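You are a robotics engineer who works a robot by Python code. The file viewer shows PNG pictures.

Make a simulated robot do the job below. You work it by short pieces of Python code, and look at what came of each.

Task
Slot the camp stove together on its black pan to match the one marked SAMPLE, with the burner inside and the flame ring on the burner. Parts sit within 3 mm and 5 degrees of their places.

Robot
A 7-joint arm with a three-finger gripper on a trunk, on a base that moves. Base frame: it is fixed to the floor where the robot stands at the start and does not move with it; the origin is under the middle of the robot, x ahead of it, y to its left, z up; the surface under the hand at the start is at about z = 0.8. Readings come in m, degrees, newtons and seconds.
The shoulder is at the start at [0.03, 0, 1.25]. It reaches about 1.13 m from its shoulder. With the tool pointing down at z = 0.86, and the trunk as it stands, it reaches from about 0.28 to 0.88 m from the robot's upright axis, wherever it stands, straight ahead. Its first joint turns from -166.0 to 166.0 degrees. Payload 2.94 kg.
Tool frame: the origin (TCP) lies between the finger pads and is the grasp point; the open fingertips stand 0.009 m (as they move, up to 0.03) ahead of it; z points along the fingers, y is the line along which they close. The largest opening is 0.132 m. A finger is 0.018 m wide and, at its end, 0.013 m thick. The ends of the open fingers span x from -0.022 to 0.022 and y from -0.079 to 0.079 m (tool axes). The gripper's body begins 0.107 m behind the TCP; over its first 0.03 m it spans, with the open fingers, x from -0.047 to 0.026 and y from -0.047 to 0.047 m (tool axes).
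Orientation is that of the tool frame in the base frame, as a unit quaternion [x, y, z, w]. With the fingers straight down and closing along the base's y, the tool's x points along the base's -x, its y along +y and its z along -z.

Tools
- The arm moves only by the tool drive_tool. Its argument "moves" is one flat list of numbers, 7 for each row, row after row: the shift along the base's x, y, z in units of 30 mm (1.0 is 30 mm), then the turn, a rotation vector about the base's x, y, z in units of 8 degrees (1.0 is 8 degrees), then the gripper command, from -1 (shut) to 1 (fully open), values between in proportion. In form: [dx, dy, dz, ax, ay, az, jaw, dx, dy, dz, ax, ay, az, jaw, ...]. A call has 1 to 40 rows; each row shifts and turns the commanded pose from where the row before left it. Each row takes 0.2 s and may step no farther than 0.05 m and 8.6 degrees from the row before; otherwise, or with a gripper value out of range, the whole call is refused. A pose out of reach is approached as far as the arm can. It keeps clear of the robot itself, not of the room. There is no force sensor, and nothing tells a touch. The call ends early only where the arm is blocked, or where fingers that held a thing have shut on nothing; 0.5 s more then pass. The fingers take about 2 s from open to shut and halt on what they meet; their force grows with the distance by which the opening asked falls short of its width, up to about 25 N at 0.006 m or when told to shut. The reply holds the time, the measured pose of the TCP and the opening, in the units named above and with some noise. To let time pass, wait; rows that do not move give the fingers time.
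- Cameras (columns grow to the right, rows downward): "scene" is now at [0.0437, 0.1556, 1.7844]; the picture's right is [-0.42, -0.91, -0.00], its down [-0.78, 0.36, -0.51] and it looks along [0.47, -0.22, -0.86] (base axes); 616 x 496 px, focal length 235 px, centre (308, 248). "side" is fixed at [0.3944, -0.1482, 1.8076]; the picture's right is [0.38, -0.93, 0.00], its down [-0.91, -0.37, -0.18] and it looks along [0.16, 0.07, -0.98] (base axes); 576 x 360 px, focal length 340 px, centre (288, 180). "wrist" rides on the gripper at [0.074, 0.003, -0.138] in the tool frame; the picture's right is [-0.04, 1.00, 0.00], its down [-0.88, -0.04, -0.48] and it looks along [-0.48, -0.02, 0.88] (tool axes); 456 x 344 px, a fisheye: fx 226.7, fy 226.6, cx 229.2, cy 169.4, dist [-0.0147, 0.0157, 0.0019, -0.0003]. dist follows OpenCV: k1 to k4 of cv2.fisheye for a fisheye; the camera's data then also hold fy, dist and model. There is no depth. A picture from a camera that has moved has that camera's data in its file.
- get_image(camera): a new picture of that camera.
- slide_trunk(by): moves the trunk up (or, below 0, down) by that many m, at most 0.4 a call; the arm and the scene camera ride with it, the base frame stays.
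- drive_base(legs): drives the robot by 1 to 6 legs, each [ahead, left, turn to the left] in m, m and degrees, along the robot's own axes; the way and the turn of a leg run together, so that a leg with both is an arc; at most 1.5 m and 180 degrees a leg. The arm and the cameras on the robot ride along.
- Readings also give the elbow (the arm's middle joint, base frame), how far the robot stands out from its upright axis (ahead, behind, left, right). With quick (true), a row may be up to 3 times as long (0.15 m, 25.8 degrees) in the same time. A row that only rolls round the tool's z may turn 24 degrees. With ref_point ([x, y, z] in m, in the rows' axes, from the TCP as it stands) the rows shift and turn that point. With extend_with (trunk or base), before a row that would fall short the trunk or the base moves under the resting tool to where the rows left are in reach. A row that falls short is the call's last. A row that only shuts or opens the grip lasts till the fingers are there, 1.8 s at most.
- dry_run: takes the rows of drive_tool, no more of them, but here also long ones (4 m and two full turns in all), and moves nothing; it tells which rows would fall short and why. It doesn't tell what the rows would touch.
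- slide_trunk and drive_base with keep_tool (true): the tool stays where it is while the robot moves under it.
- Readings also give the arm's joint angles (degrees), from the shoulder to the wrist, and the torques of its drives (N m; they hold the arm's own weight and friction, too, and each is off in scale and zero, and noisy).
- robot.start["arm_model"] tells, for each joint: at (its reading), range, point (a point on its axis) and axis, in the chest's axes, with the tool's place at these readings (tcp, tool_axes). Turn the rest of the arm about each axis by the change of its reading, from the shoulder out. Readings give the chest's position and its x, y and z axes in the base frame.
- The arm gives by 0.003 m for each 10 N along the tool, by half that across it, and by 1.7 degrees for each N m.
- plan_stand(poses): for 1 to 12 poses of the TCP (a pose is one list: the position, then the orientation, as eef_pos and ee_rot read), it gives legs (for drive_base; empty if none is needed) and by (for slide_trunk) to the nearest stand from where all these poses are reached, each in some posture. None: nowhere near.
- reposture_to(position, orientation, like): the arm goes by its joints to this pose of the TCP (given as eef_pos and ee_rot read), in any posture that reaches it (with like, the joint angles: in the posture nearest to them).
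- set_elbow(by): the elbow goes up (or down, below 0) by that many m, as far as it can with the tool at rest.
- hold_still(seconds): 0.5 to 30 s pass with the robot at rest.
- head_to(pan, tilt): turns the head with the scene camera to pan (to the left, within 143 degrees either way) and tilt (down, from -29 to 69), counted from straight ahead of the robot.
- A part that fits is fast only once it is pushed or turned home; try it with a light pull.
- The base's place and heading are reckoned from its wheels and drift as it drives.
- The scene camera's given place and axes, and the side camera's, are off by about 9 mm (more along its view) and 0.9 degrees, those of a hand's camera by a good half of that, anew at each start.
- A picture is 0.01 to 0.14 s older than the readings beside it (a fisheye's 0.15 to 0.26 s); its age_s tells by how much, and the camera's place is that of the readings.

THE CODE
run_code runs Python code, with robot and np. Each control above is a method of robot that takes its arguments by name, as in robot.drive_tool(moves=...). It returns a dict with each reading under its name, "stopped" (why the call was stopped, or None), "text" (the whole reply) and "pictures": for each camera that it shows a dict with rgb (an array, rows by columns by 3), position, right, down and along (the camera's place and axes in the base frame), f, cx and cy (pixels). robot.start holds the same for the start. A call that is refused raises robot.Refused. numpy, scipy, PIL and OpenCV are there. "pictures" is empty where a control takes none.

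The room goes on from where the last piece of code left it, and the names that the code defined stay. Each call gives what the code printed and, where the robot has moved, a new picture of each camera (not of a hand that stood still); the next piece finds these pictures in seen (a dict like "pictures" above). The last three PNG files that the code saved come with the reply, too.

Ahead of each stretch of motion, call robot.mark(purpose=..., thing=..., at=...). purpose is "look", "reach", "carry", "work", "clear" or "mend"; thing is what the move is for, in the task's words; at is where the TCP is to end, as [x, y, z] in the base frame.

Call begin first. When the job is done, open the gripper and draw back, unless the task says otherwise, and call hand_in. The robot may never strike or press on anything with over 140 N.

Request:
begin()

```text
The code runs in /workdir/runs/start0.
clock: 0.0
eef_pos: [0.4099, -0.341, 1.0379]
ee_rot: [0.0, 1.0, 0.002, -0.001]
gripper_width: 0.1321
joint angles: [42.0, 12.0, 28.3, 102.5, 0.1, 37.1, -42.1]
joint torques: [-1.67, -23.5, -17.82, -12.46, 0.2, 0.28, 0.13]
elbow: [0.1971, -0.1483, 1.6135]
trunk travel left (down, up): [-0.314, 0.226]
robot x, y, heading: [0.0008, 0.0024, 0.2]
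stands out: [0.477, 0.27, 0.27, 0.429]
chest position: [0.0046, -0.0008, 1.2496]
chest axes: [[1.0, 0.0, -0.0034], [0.0, 1.0, 0.0016], [0.0034, -0.0016, 1.0]]
head pan, tilt: [-25.0, 58.8]
at 0 s; pictures: scene, wrist, side
```

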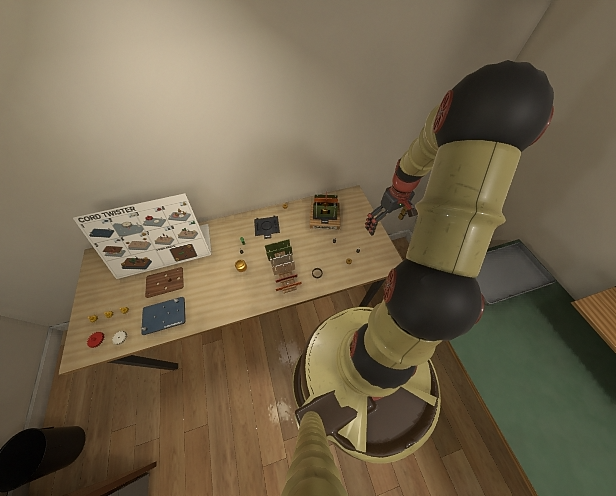

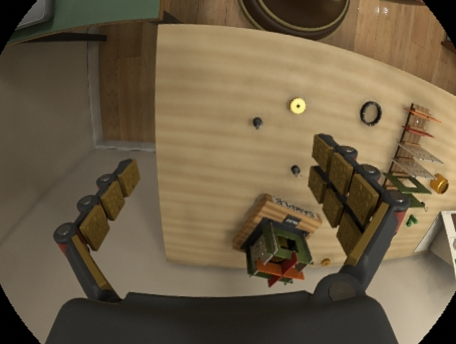

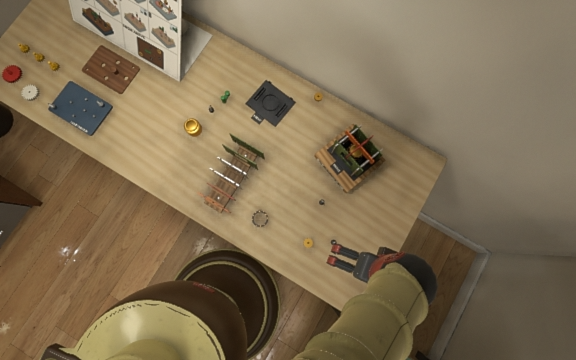

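```python
from PIL import Image
import cv2, json
print({k:(v if k not in('pictures','text') else None) for k,v in robot.start.items()})
P=robot.start['pictures']
for k,p in P.items():
    print(k,{a:b for a,b in p.items() if a!='rgb'})
def crop(p,box,s,name):
    im=Image.fromarray(p['rgb']).crop(box)
    im=im.resize((int(im.width*s),int(im.height*s)),Image.LANCZOS); im.save(name)
crop(P['side'],(170,60,410,260),5,'a.png')
crop(P['scene'],(220,180,380,310),7,'b.png')
crop(P['wrist'],(220,80,456,300),5,'c.png')
```

```text
{'stopped': None, 'text': None, 'clock': 0.0, 'eef_pos': [0.4099, -0.341, 1.0379], 'ee_rot': [0.0, 1.0, 0.002, -0.001], 'gripper_width': 0.1321, 'joint angles': [42.0, 12.0, 28.3, 102.5, 0.1, 37.1, -42.1], 'joint torques': [-1.67, -23.5, -17.82, -12.46, 0.2, 0.28, 0.13], 'elbow': [0.1971, -0.1483, 1.6135], 'trunk travel left (down, up)': [-0.314, 0.226], 'robot x, y, heading': [0.0008, 0.0024, 0.2], 'stands out': [0.477, 0.27, 0.27, 0.429], 'chest position': [0.0046, -0.0008, 1.2496], 'chest axes': [[1.0, 0.0, -0.0034], [0.0, 1.0, 0.0016], [0.0034, -0.0016, 1.0]], 'head pan, tilt': [-25.0, 58.8], 'pictures': None, 'arm_model': {'at': [42.02, 11.99, 28.32, 102.45, 0.09, 37.12, -42.1], 'range': [[-164.0, 164.0], [-84.0, 118.0], [-26.0, 95.0], [2.0, 147.0], [-164.0, 164.0], [-115.0, 115.0], [-172.0, 172.0]], 'point': [[0.0264, 0.0017, -0.1768], [0.0258, 0.002, 0.0012], [0.0596, -0.0287, 0.22], [0.1901, -0.1465, 0.3643], [0.2743, -0.2223, 0.2847], [0.4012, -0.3364, 0.0619], [0.4016, -0.3366, -0.0081]], 'axis': [[0.0034, -0.0016, -1.0], [0.6694, 0.7429, 0.001], [0.6694, 0.7429, 0.001], [0.6694, 0.7429, 0.001], [0.4522, -0.4064, -0.7939], [0.6704, 0.742, 0.002], [0.0056, -0.0023, -1.0]], 'slides': [False, False, False, False, False, False, False], 'tcp': [0.4028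, -0.337, -0.2061], 'tool_axes': [[-1.0, 0.0, -0.0056], [0.0, 1.0, -0.0023], [0.0056, -0.0023, -1.0]]}}
scene {'position': array([0.0437, 0.1556, 1.7844]), 'right': array([-4.219e-01, -9.066e-01, -1.000e-04]), 'down': array([-0.7775,  0.3619, -0.5143]), 'along': array([ 0.4663, -0.217 , -0.8576]), 'f': 235.4, 'cx': 308.0, 'cy': 248.0, 'age_s': 0.05}
wrist {'position': array([ 0.337 , -0.3385,  1.1776]), 'right': array([0.0429, 0.9991, 0.0011]), 'down': array([ 0.8795, -0.0383,  0.4743]), 'along': array([ 0.4739, -0.0194, -0.8803]), 'f': 226.7, 'cx': 229.2, 'cy': 169.4, 'fy': 226.6, 'dist': array([-0.0147,  0.0157,  0.0019, -0.0003]), 'model': 'fisheye', 'age_s': 0.249}
side {'position': array([ 0.3944, -0.1482,  1.8076]), 'right': array([ 0.3766, -0.9264,  0.    ]), 'down': array([-0.9119, -0.3707, -0.1763]), 'along': array([ 0.1633,  0.0664, -0.9843]), 'f': 340.0, 'cx': 288.0, 'cy': 180.0, 'age_s': 0.098}
at 0 s; pictures: a.png, b.png, c.png
```

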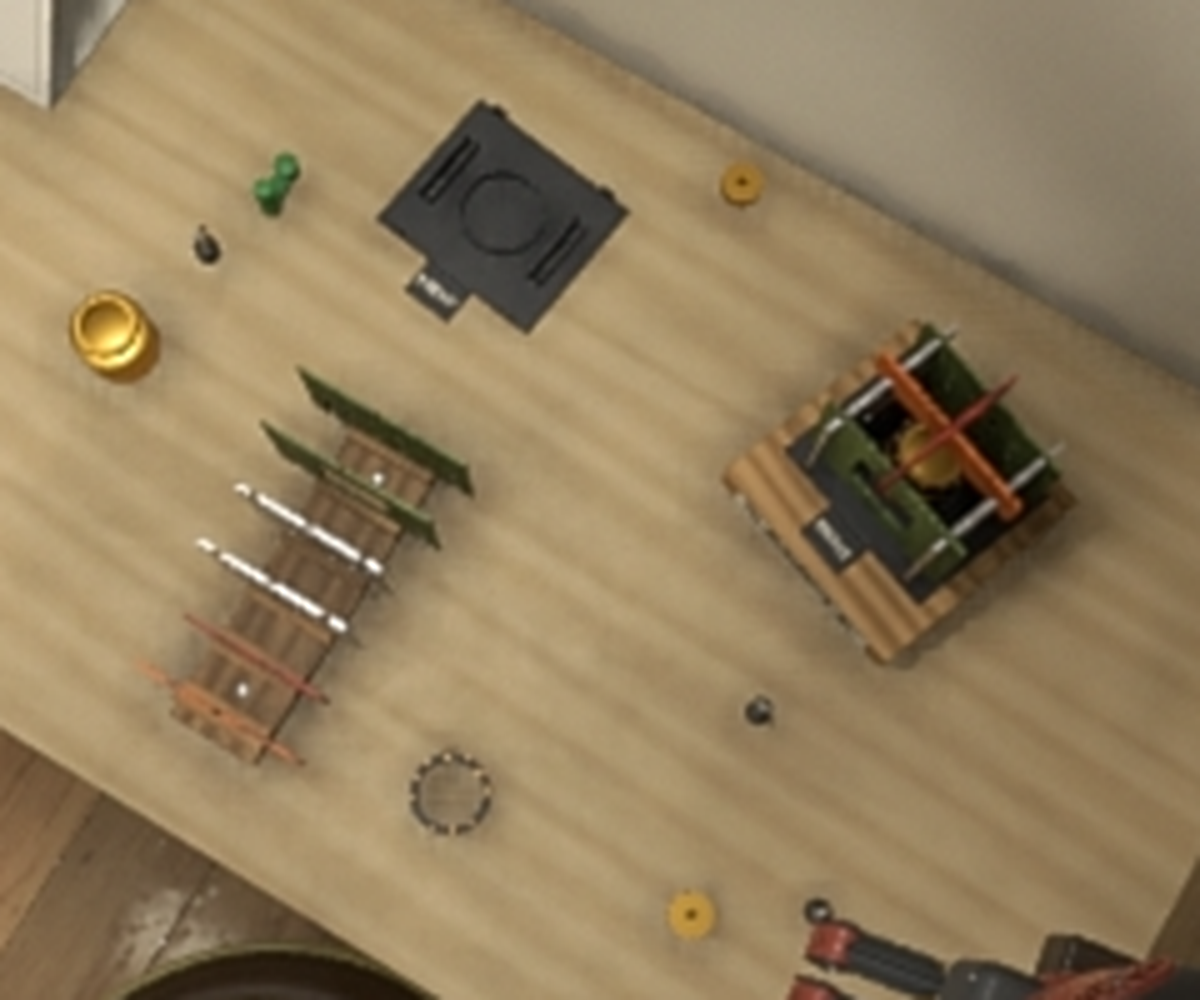

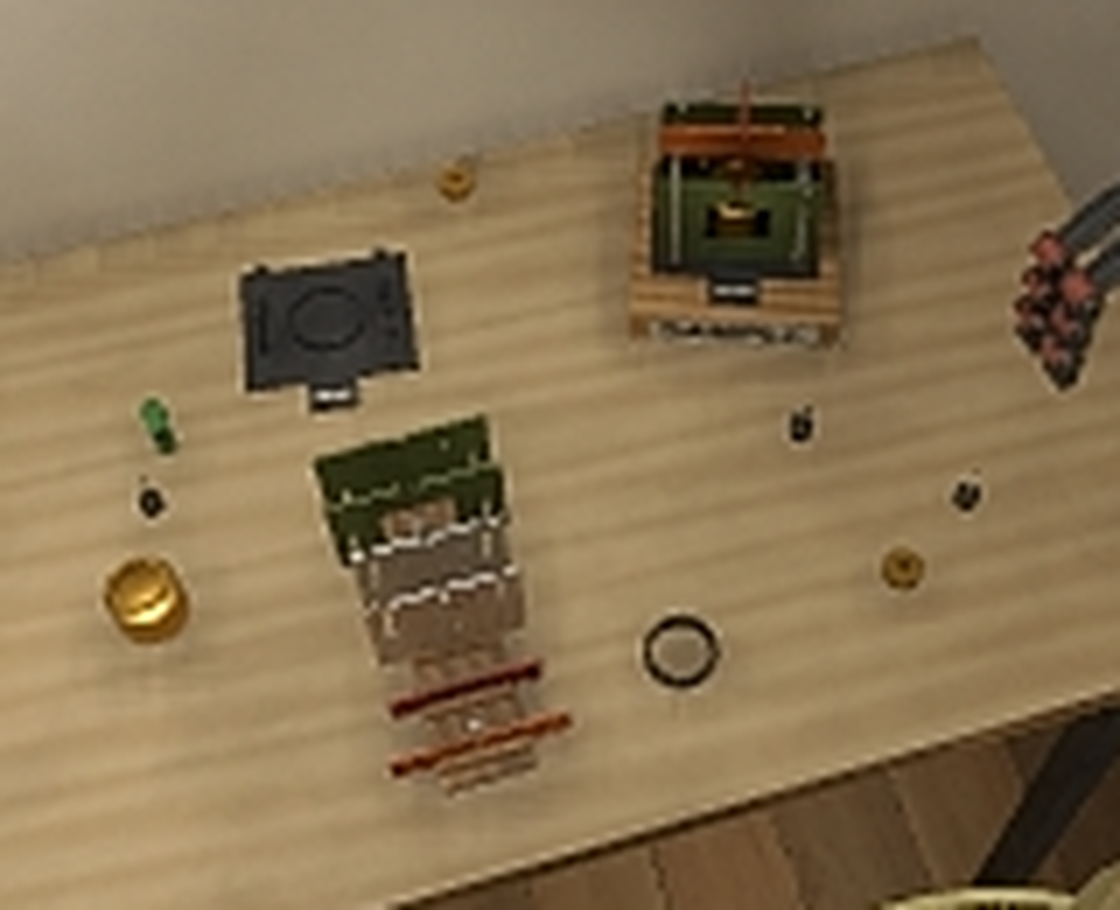

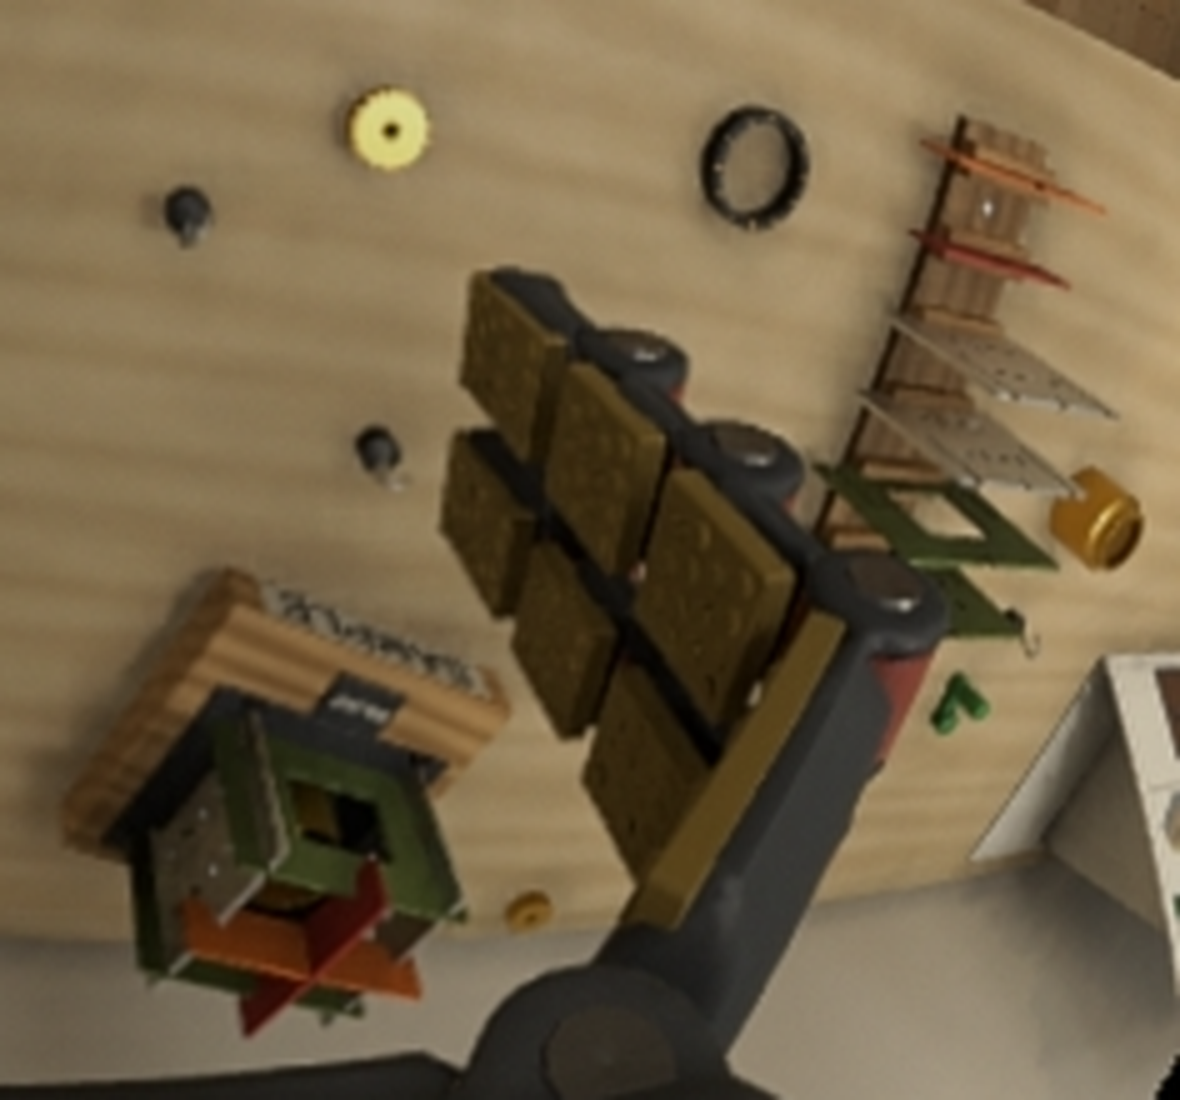

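```python
from scipy.spatial.transform import Rotation as Rot
import pickle, time
def grab(cam,n=6):
    ims=[];ps=[]
    for i in range(n):
        r=robot.get_image(camera=cam); p=r['pictures'][cam]; ims.append(p['rgb'].astype(np.float32)); ps.append((p,r))
    p=dict(ps[-1][0]); p['avg']=np.mean(ims,0); p['rgb']=np.clip(p['avg']+.5,0,255).astype(np.uint8)
    for k in('position','right','down','along'): p[k]=np.mean([q[0][k] for q in ps],0)
    p['rs']=[{a:b for a,b in q[1].items() if a!='pictures'} for q in ps]
    p['ims']=ims
    return p
S0=grab('side',10); C0=grab('scene',10); W0=grab('wrist',10)
print(W0['rs'][0]); print(W0['rs'][1])
print(np.std(S0['ims'],0).mean(),np.std(W0['ims'],0).mean(),np.std(C0['ims'],0).mean())
crop(S0,(300,110,400,205),11,'a.png')
crop(C0,(295,185,355,240),16,'b.png')
crop(W0,(225,185,335,295),10,'c.png')
```

```text
{'stopped': None, 'text': 'taken', 'taken': ''}
{'stopped': None, 'text': 'taken', 'taken': ''}
0.7418685 3.043269 0.7057534
at 0 s; pictures: a.png, b.png, c.png
```

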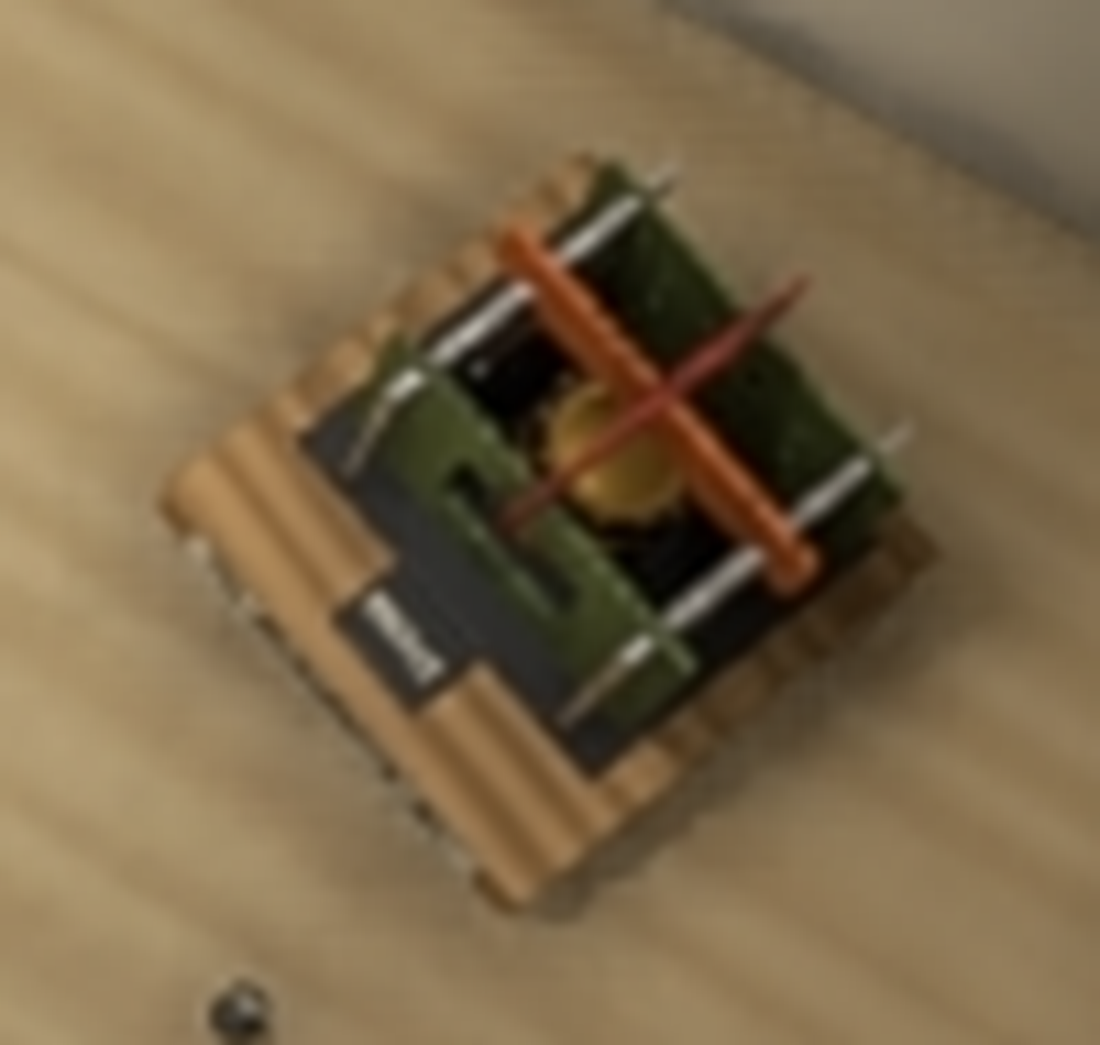

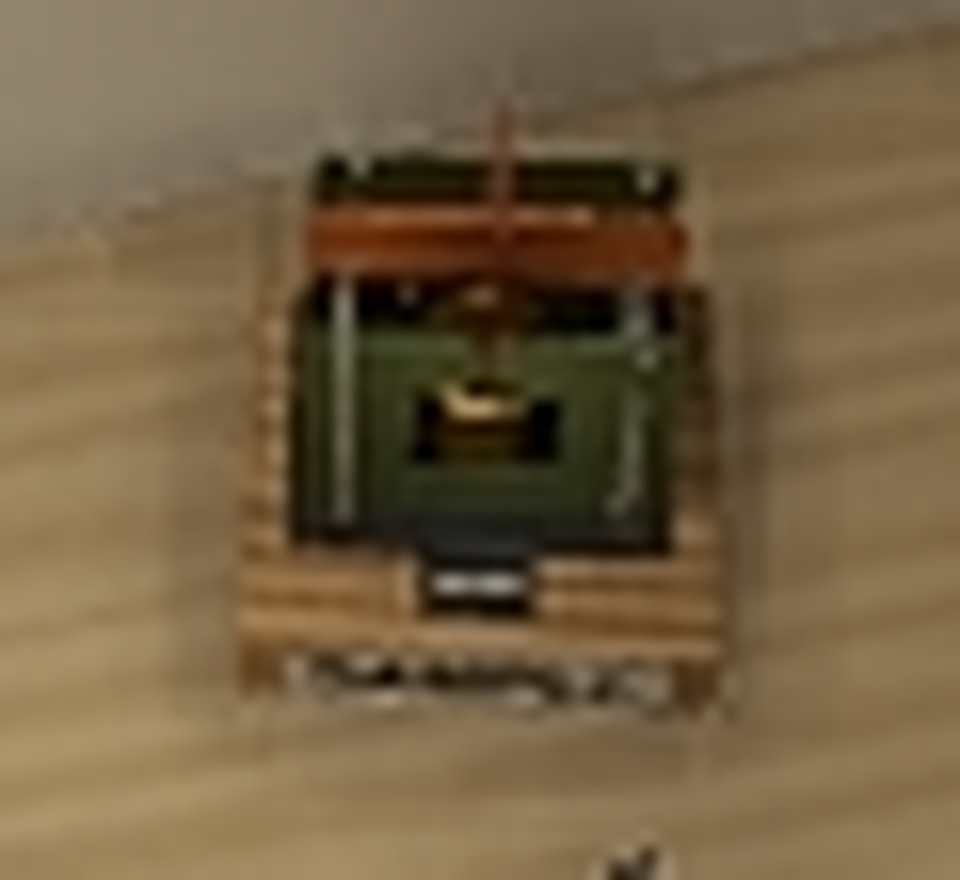

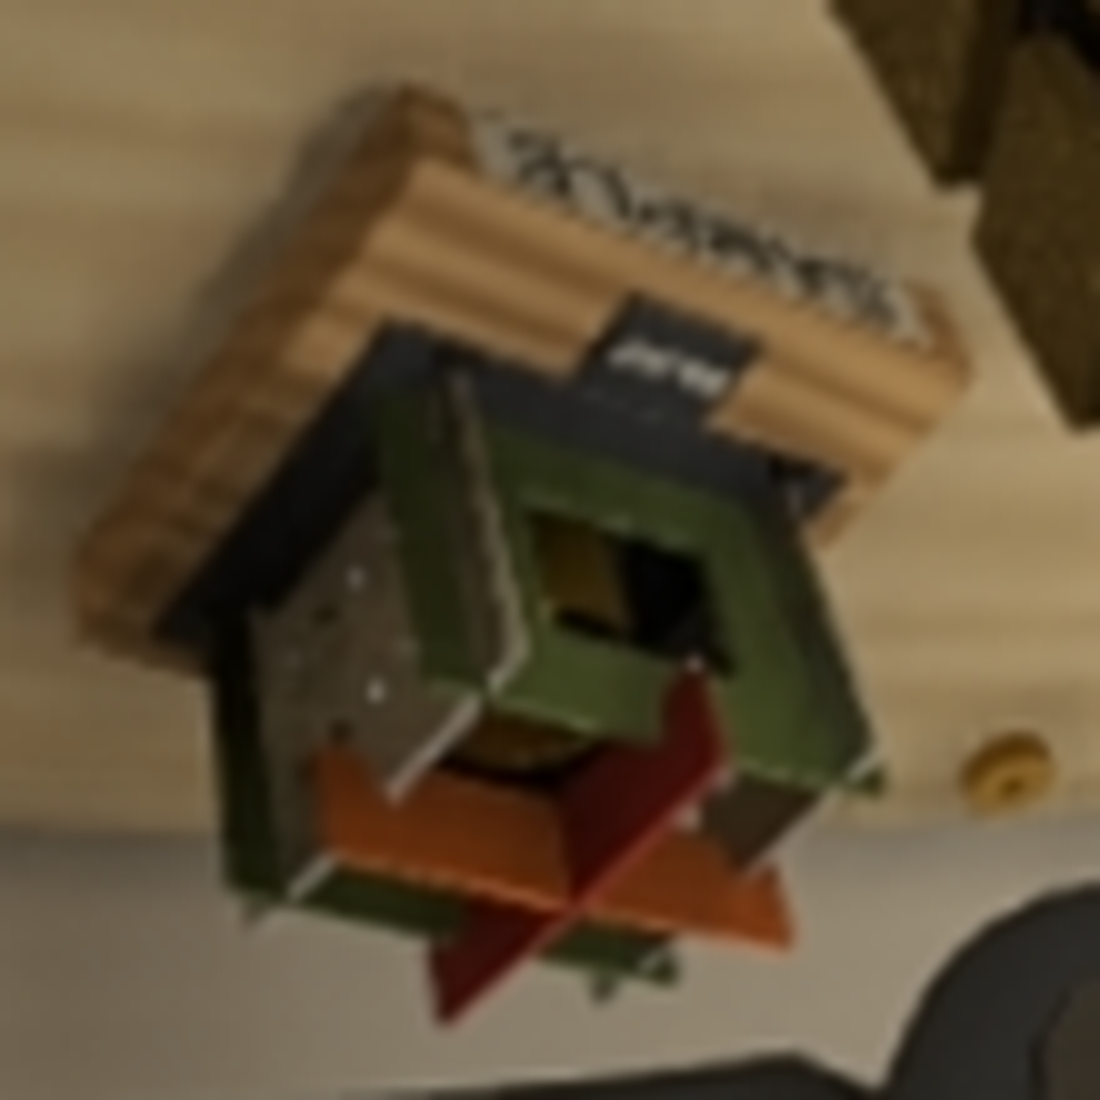

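```python
def camR(p):
    R=np.array([p['right'],p['down'],p['along']]).T
    u,s,vt=np.linalg.svd(R); return u@vt
def ray_c(p,uv):
    uv=np.atleast_2d(np.array(uv,float))
    x=(uv[:,0]-p['cx'])/p['f']; y=(uv[:,1]-p['cy'])/p.get('fy',p['f'])
    if p.get('model')=='fisheye':
        td=np.hypot(x,y); t=td.copy(); k=p['dist']
        for i in range(8):
            t2=t*t; t=t-(t*(1+k[0]*t2+k[1]*t2**2+k[2]*t2**3+k[3]*t2**4)-td)/(1+3*k[0]*t2+5*k[1]*t2**2+7*k[2]*t2**3+9*k[3]*t2**4)
        s=np.sin(t)/np.maximum(td,1e-9); d=np.c_[x*s,y*s,np.cos(t)]
    else:
        d=np.c_[x,y,np.ones(len(x))]; d/=np.linalg.norm(d,axis=1)[:,None]
    return d
def ray(p,uv): return ray_c(p,uv)@camR(p).T
def proj_c(p,c):
    if p.get('model')=='fisheye':
        r=np.hypot(c[:,0],c[:,1]); t=np.arctan2(r,c[:,2]); k=p['dist']; t2=t*t
        td=t*(1+k[0]*t2+k[1]*t2**2+k[2]*t2**3+k[3]*t2**4); s=td/np.maximum(r,1e-12)
        return np.c_[p['cx']+p['f']*c[:,0]*s,p['cy']+p['fy']*c[:,1]*s]
    return np.c_[p['cx']+p['f']*c[:,0]/c[:,2],p['cy']+p['f']*c[:,1]/c[:,2]]
def proj(p,X):
    return proj_c(p,(np.atleast_2d(np.array(X,float))-p['position'])@camR(p))
def onz(p,uv,z):
    d=ray(p,uv); return p['position']+d*((z-p['position'][2])/d[:,2])[:,None]
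def tri(obs):
    A=np.zeros((3,3));b=np.zeros(3)
    for p,uv in obs:
        d=ray(p,uv)[0]; M=np.eye(3)-np.outer(d,d); A+=M;b+=M@p['position']
    X=np.linalg.solve(A,b); return X,[np.round(proj(p,X)[0]-uv,1) for p,uv in obs]
np.set_printoptions(precision=4,suppress=True,linewidth=150)
def s_(x,y): return (170+x/5-.5,60+y/5-.5)
def c_(x,y): return (220+x/7-.5,180+y/7-.5)
def w_(x,y): return (220+x/5-.5,80+y/5-.5)
for n,a,b,c in [('gear1',s_(691,914),c_(903,567),w_(391,130)),('gear2',s_(741,183),c_(456,181),w_(531,913)),('ring',s_(451,793),c_(681,652),w_(755,167)),('screw',s_(242,689),c_(474,724),w_(988,208)),('burner',s_(106,325),c_(143,587),w_(1118,532)),('orangeR',s_(303,762),c_(570,716),w_(922,143)),('orangeL',s_(139,663),c_(391,768),w_(1105,211)),('cross',s_(948,430),c_(745,130),w_(312,977))]:
    print(n,tri([(S0,a),(C0,b),(W0,c)]),tri([(S0,a),(W0,c)])[0])
print(onz(S0,[s_(484,100),s_(629,211),s_(528,333),s_(378,217),s_(504,212)],0.803))
print(onz(C0,[c_(240,270),c_(406,252),c_(419,370),c_(247,392),c_(327,318)],0.803))
crop(S0,(235,70,305,135),15,'a.png')
crop(S0,(190,125,280,220),11,'b.png')
crop(W0,(370,95,456,220),9,'c.png')
```

```text
gear1 (array([ 0.4163, -0.2188,  0.8279]), [array([6.3, 0.8]), array([-0.6,  2.1]), array([7.2, 1.7])]) [ 0.4199 -0.2087  0.7664]
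gear2 (array([ 0.8481, -0.0799,  0.8148]), [array([ 4.9, -1.1]), array([-0.2,  3. ]), array([2.8, 2.2])]) [ 0.8527 -0.0732  0.7969]
ring (array([ 0.4289, -0.0629,  0.8108]), [array([5.7, 0.5]), array([-0.9,  2.4]), array([4.7, 2.2])]) [ 0.43   -0.0445  0.7703]
screw (array([0.4391, 0.077 , 0.8097]), [array([5.2, 0.2]), array([-0.9,  2.6]), array([3.4, 2.4])]) [0.4388 0.0978 0.7792]
burner (array([0.6053, 0.237 , 0.8363]), [array([4.5, 0.7]), array([-1.1,  2.6]), array([1.9, 2.7])]) [0.6096 0.2583 0.814 ]
orangeR (array([0.4135, 0.0221, 0.8169]), [array([6.2, 0.4]), array([-0.9,  3.1]), array([4.6, 3.3])]) [0.4121 0.0459 0.7767]
orangeL (array([0.4279, 0.1351, 0.8314]), [array([4.5, 0.5]), array([-1.1,  2.1]), array([2.6, 1.8])]) [0.4276 0.154  0.8088]
cross (array([ 0.7046, -0.2445,  0.9363]), [array([ 6.6, -0.8]), array([-0.3,  3.3]), array([5.1, 2.9])]) [ 0.7059 -0.2413  0.9221]
[[ 0.835   0.1051  0.803 ]
 [ 0.8004 -0.0078  0.803 ]
 [ 0.7028  0.0202  0.803 ]
 [ 0.7376  0.1362  0.803 ]
 [ 0.7703  0.0644  0.803 ]]
[[ 0.8642  0.0885  0.803 ]
 [ 0.8276 -0.0309  0.803 ]
 [ 0.7222 -0.0002  0.803 ]
 [ 0.7564  0.1187  0.803 ]
 [ 0.7944  0.0444  0.803 ]]
at 0 s; pictures: a.png, b.png, c.png
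```

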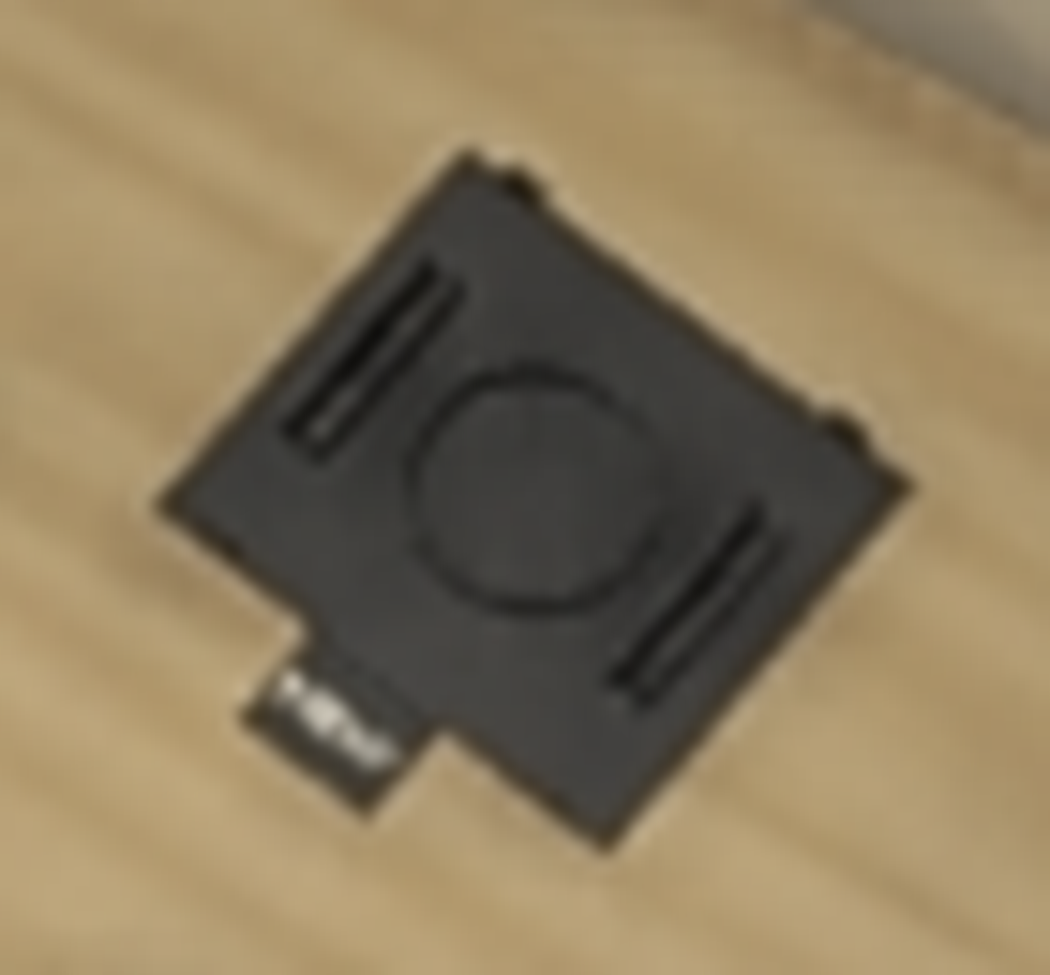

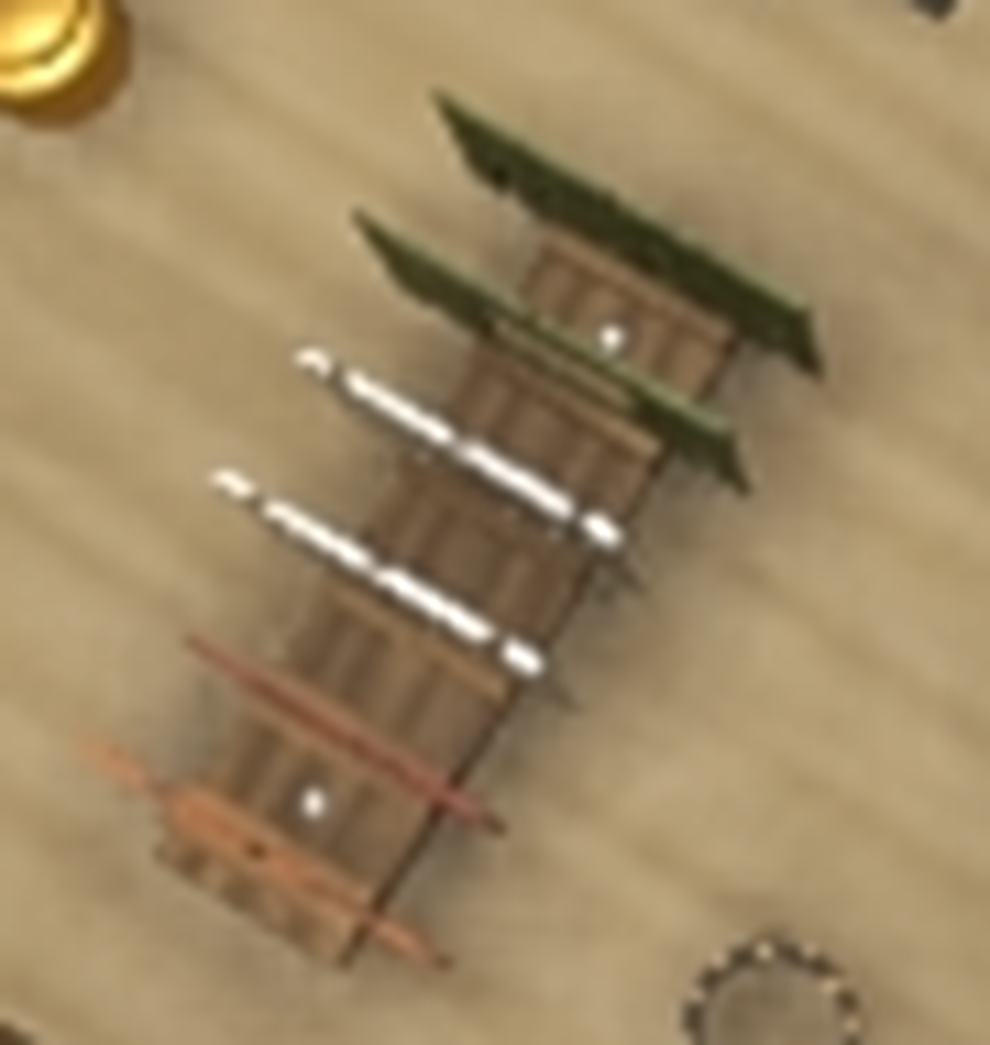

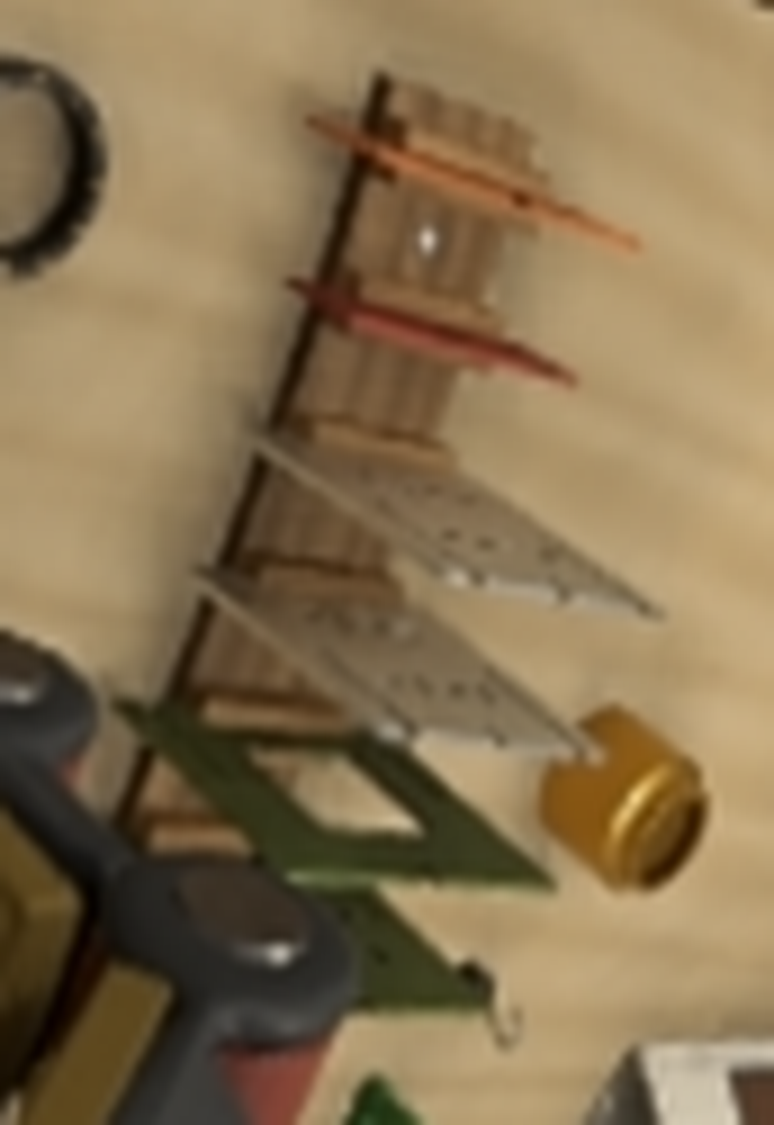

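```python
for i in range(5):
    p=robot.get_image(camera='wrist')['pictures']['wrist']; print(p['position'],p['right'],p['along'],p['age_s'])
print(robot.start['text'])
print([a for a in dir(robot) if not a.startswith('_')])
crop(W0,(0,0,456,344),3,'a.png')
crop(S0,(310,220,440,300),9,'b.png')
crop(C0,(355,160,435,245),11,'c.png')
```

```text
[ 0.337  -0.3385  1.1776] [0.0429 0.9991 0.0011] [ 0.4739 -0.0194 -0.8803] 0.249
[ 0.337  -0.3385  1.1776] [0.0429 0.9991 0.0011] [ 0.4739 -0.0194 -0.8803] 0.249
[ 0.337  -0.3385  1.1776] [0.0429 0.9991 0.0011] [ 0.4739 -0.0194 -0.8803] 0.249
[ 0.337  -0.3385  1.1776] [0.0429 0.9991 0.0011] [ 0.4739 -0.0194 -0.8803] 0.249
[ 0.337  -0.3385  1.1776] [0.0429 0.9991 0.0011] [ 0.4739 -0.0194 -0.8803] 0.249
clock: 0.0
eef_pos: [0.4099, -0.341, 1.0379]
ee_rot: [0.0, 1.0, 0.002, -0.001]
gripper_width: 0.1321
joint angles: [42.0, 12.0, 28.3, 102.5, 0.1, 37.1, -42.1]
joint torques: [-1.67, -23.5, -17.82, -12.46, 0.2, 0.28, 0.13]
elbow: [0.1971, -0.1483, 1.6135]
trunk travel left (down, up): [-0.314, 0.226]
robot x, y, heading: [0.0008, 0.0024, 0.2]
stands out: [0.477, 0.27, 0.27, 0.429]
chest position: [0.0046, -0.0008, 1.2496]
chest axes: [[1.0, 0.0, -0.0034], [0.0, 1.0, 0.0016], [0.0034, -0.0016, 1.0]]
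head pan, tilt: [-25.0, 58.8]
['Refused', 'start']
at 0 s; pictures: a.png, b.png, c.png
```

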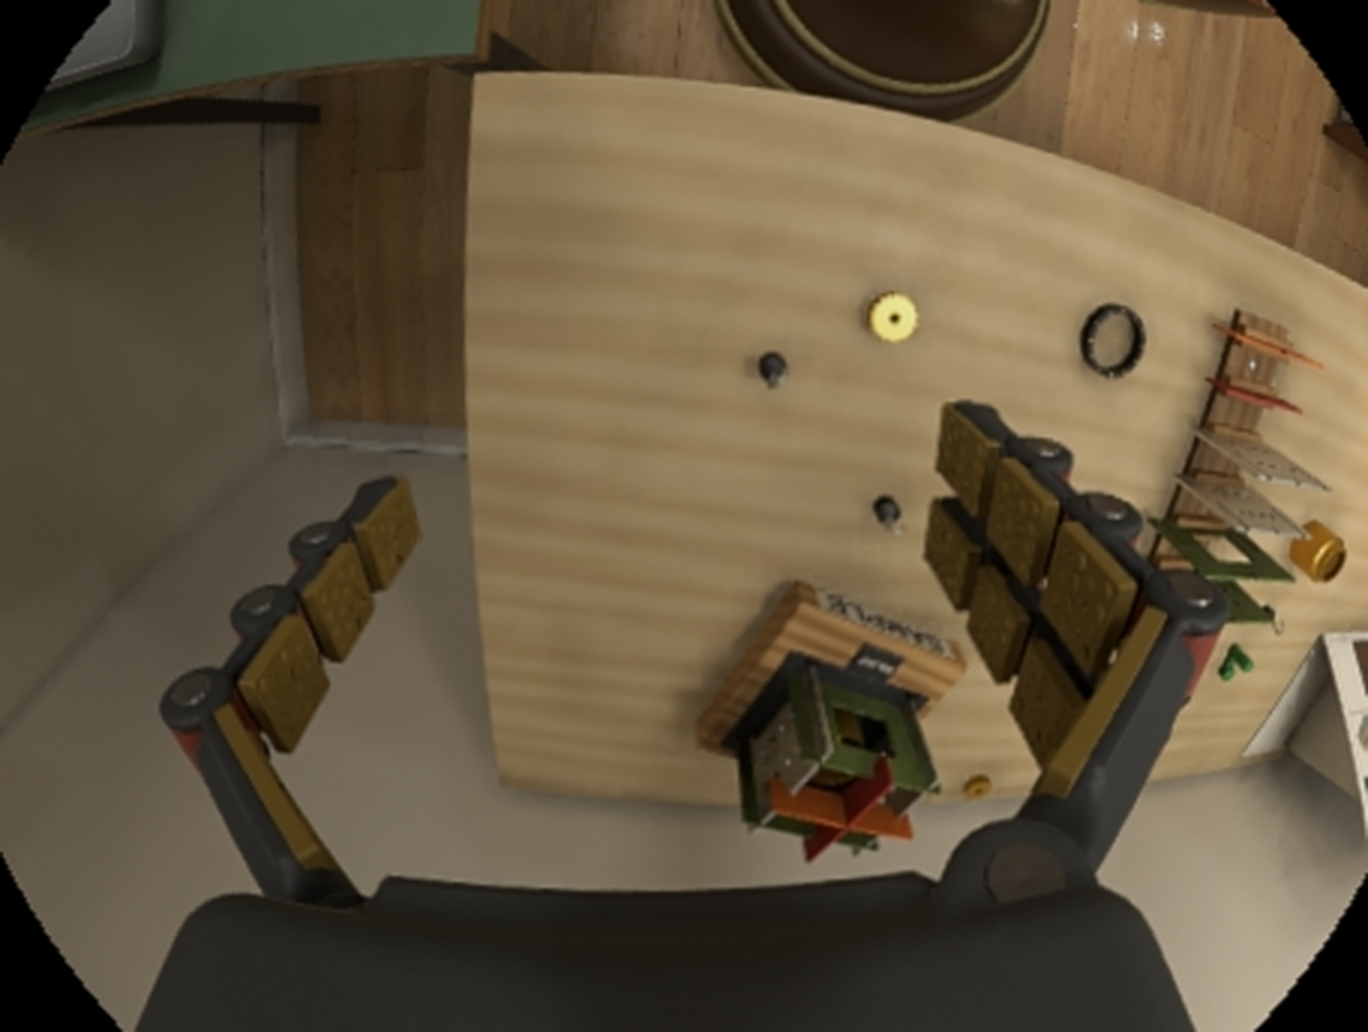

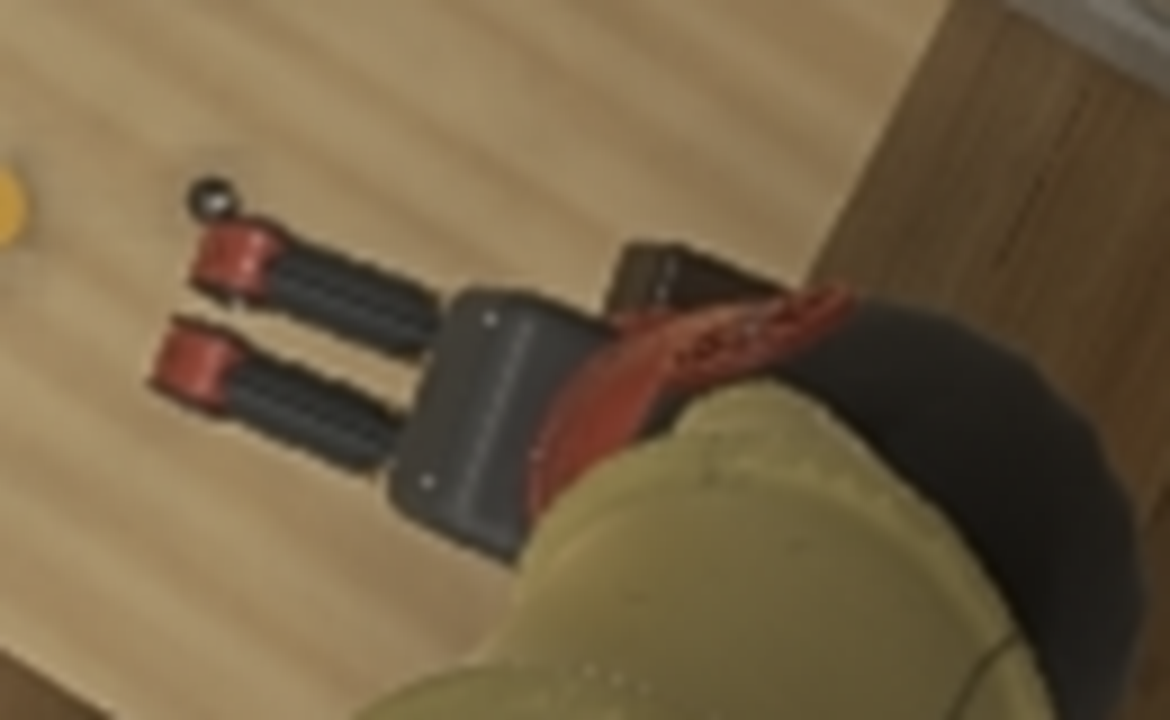

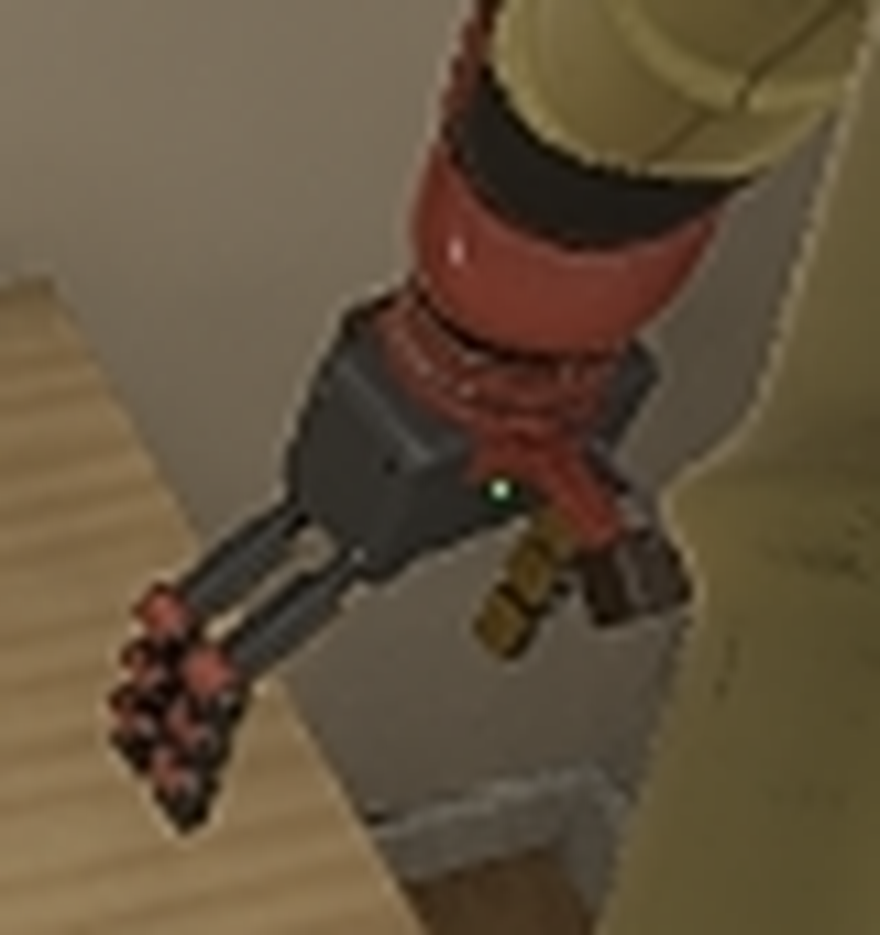

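```python
R0=np.diag([-1.,1,-1])
def Ryaw(psi): return Rot.from_euler('z',psi,degrees=True).as_matrix()@R0
def yaw_of(R): return np.degrees(np.arctan2(-R[1,0],-R[0,0]))
class ST: pass
st=ST(); st.p=np.array(robot.start['eef_pos']); st.R=Rot.from_quat(robot.start['ee_rot']).as_matrix(); st.g=1.0; st.log=[]
def jaw(w): return float(np.clip(2*w/0.132-1,-1,1))
def plan(wps,step=0.035,astep=7.0,rad=0.03,g0=None,nmin=2):
    # wps: list of (pos,R or None,jaw or None); rounded corners, eased ends
    Ps=[st.p]; Rs=[st.R]; Gs=[st.g if g0 is None else g0]
    for p,R,g in wps:
        Ps.append(np.array(p,float)); Rs.append(Rs[-1] if R is None else R); Gs.append(Gs[-1] if g is None else g)
    rv=[np.zeros(3)]+[Rot.from_matrix(R@Rs[0].T).as_rotvec() for R in Rs[1:]]
    Q=np.c_[np.array(Ps),np.array(rv),Gs]
    L=[max(np.linalg.norm(Q[i+1,:3]-Q[i,:3])/step,np.degrees(np.linalg.norm(Q[i+1,3:6]-Q[i,3:6]))/astep,1e-3) for i in range(len(Q)-1)]
    s=np.r_[0,np.cumsum(L)]; T=s[-1]
    def f(u):
        for i in range(1,len(Q)-1):
            r=min(rad/step,L[i-1]*.45,L[i]*.45)
            if abs(u-s[i])<r:
                a=Q[i]+(Q[i-1]-Q[i])*r/L[i-1]; b=Q[i]+(Q[i+1]-Q[i])*r/L[i]; t=(u-s[i]+r)/(2*r)
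                return (1-t)**2*a+2*t*(1-t)*Q[i]+t*t*b
        return np.array([np.interp(u,s,Q[:,k]) for k in range(7)])
    n=max(nmin,int(np.ceil(T)))
    while True:
        v=np.minimum(1,np.minimum(np.arange(1,n+1),np.arange(n,0,-1))/3.)
        if v.sum()>=T: break
        n+=1
    U=np.cumsum(v)/v.sum()*T
    rows=[];q0=Q[0]
    for u in U:
        q=f(u); dr=(Rot.from_rotvec(q[3:6])*Rot.from_rotvec(q0[3:6]).inv()).as_rotvec()
        rows.append(np.r_[(q[:3]-q0[:3])/0.03,np.degrees(dr)/8,np.clip(q[6],-1,1)]); q0=q
    return np.array(rows),(Ps[-1],Rs[-1],Gs[-1])
def show(r):
    p=np.array(r['eef_pos']); R=Rot.from_quat(r['ee_rot']).as_matrix()
    print('t',r['clock'],'stop',r['stopped'],'pos',p,'err mm',np.round((p-st.p)*1e3,1),'rot err',np.round(np.degrees(Rot.from_matrix(R@st.R.T).as_rotvec()),2),'w',r['gripper_width'])
    print('  q',r['joint angles'],'tau',r['joint torques'],'chest',r['chest position'],r['robot x, y, heading'])
def go(wps,**k):
    rows,end=plan(wps,**k)
    assert len(rows)<=40,len(rows)
    r=robot.drive_tool(moves=[float(x) for x in rows.ravel()])
    st.p,st.R,st.g=end; st.r=r; st.log.append((st.p.copy(),st.R.copy(),st.g,{a:b for a,b in r.items() if a!='pictures'})); show(r)
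    if r['stopped']: print(r['text'])
    return r
def dry(wps,**k):
    rows,end=plan(wps,**k); print(len(rows),robot.dry_run(moves=[float(x) for x in rows.ravel()])['text'])
V={}
def snap(name,n=12):
    p=grab('wrist',n); del p['ims'],p['rs']
    p['cmd']=(st.p.copy(),st.R.copy()); p['rd']={a:b for a,b in st.r.items() if a!='pictures'}; V[name]=p; return p
st.r=robot.start; snap('v0')
wp=[((0.635,-0.15,1.0),Ryaw(-50),None)]
dry(wp)
robot.mark(purpose='look',thing='sample stove',at=list(wp[-1][0]))
r=go(wp); print(r['text']); print(r['pictures'].keys())
snap('v1'); crop(V['v1'],(0,0,456,344),3,'a.png')
```

```text
11 every row is in reach
t 2.7 stop None pos [ 0.635  -0.148   1.0006] err mm [0.  2.  0.6] rot err [-0.31  0.15 -0.16] w 0.1321
  q [13.7, 27.8, 25.1, 84.8, -0.4, 42.2, 36.7] tau [-2.64, -30.76, -20.55, -14.51, 0.23, -0.08, 0.27] chest [0.0065, -0.0009, 1.2493] [0.0008, 0.0024, 0.2]
clock: 2.7
eef_pos: [0.635, -0.148, 1.0006]
ee_rot: [0.424, 0.906, -0.003, 0.0]
gripper_width: 0.1321
joint angles: [13.7, 27.8, 25.1, 84.8, -0.4, 42.2, 36.7]
joint torques: [-2.64, -30.76, -20.55, -14.51, 0.23, -0.08, 0.27]
elbow: [0.3299, -0.0727, 1.5508]
joints allow a turn about the tool's z of: [130.0, -200.0]
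trunk travel left (down, up): [-0.314, 0.226]
robot x, y, heading: [0.0008, 0.0024, 0.2]
stands out: [0.715, 0.27, 0.273, 0.27]
chest position: [0.0065, -0.0009, 1.2493]
chest axes: [[1.0, 0.0, -0.0053], [0.0, 1.0, 0.0002], [0.0053, -0.0002, 1.0]]
head pan, tilt: [-25.0, 58.8]
dict_keys([])
at 3 s; pictures: scene, wrist, side, a.png
```

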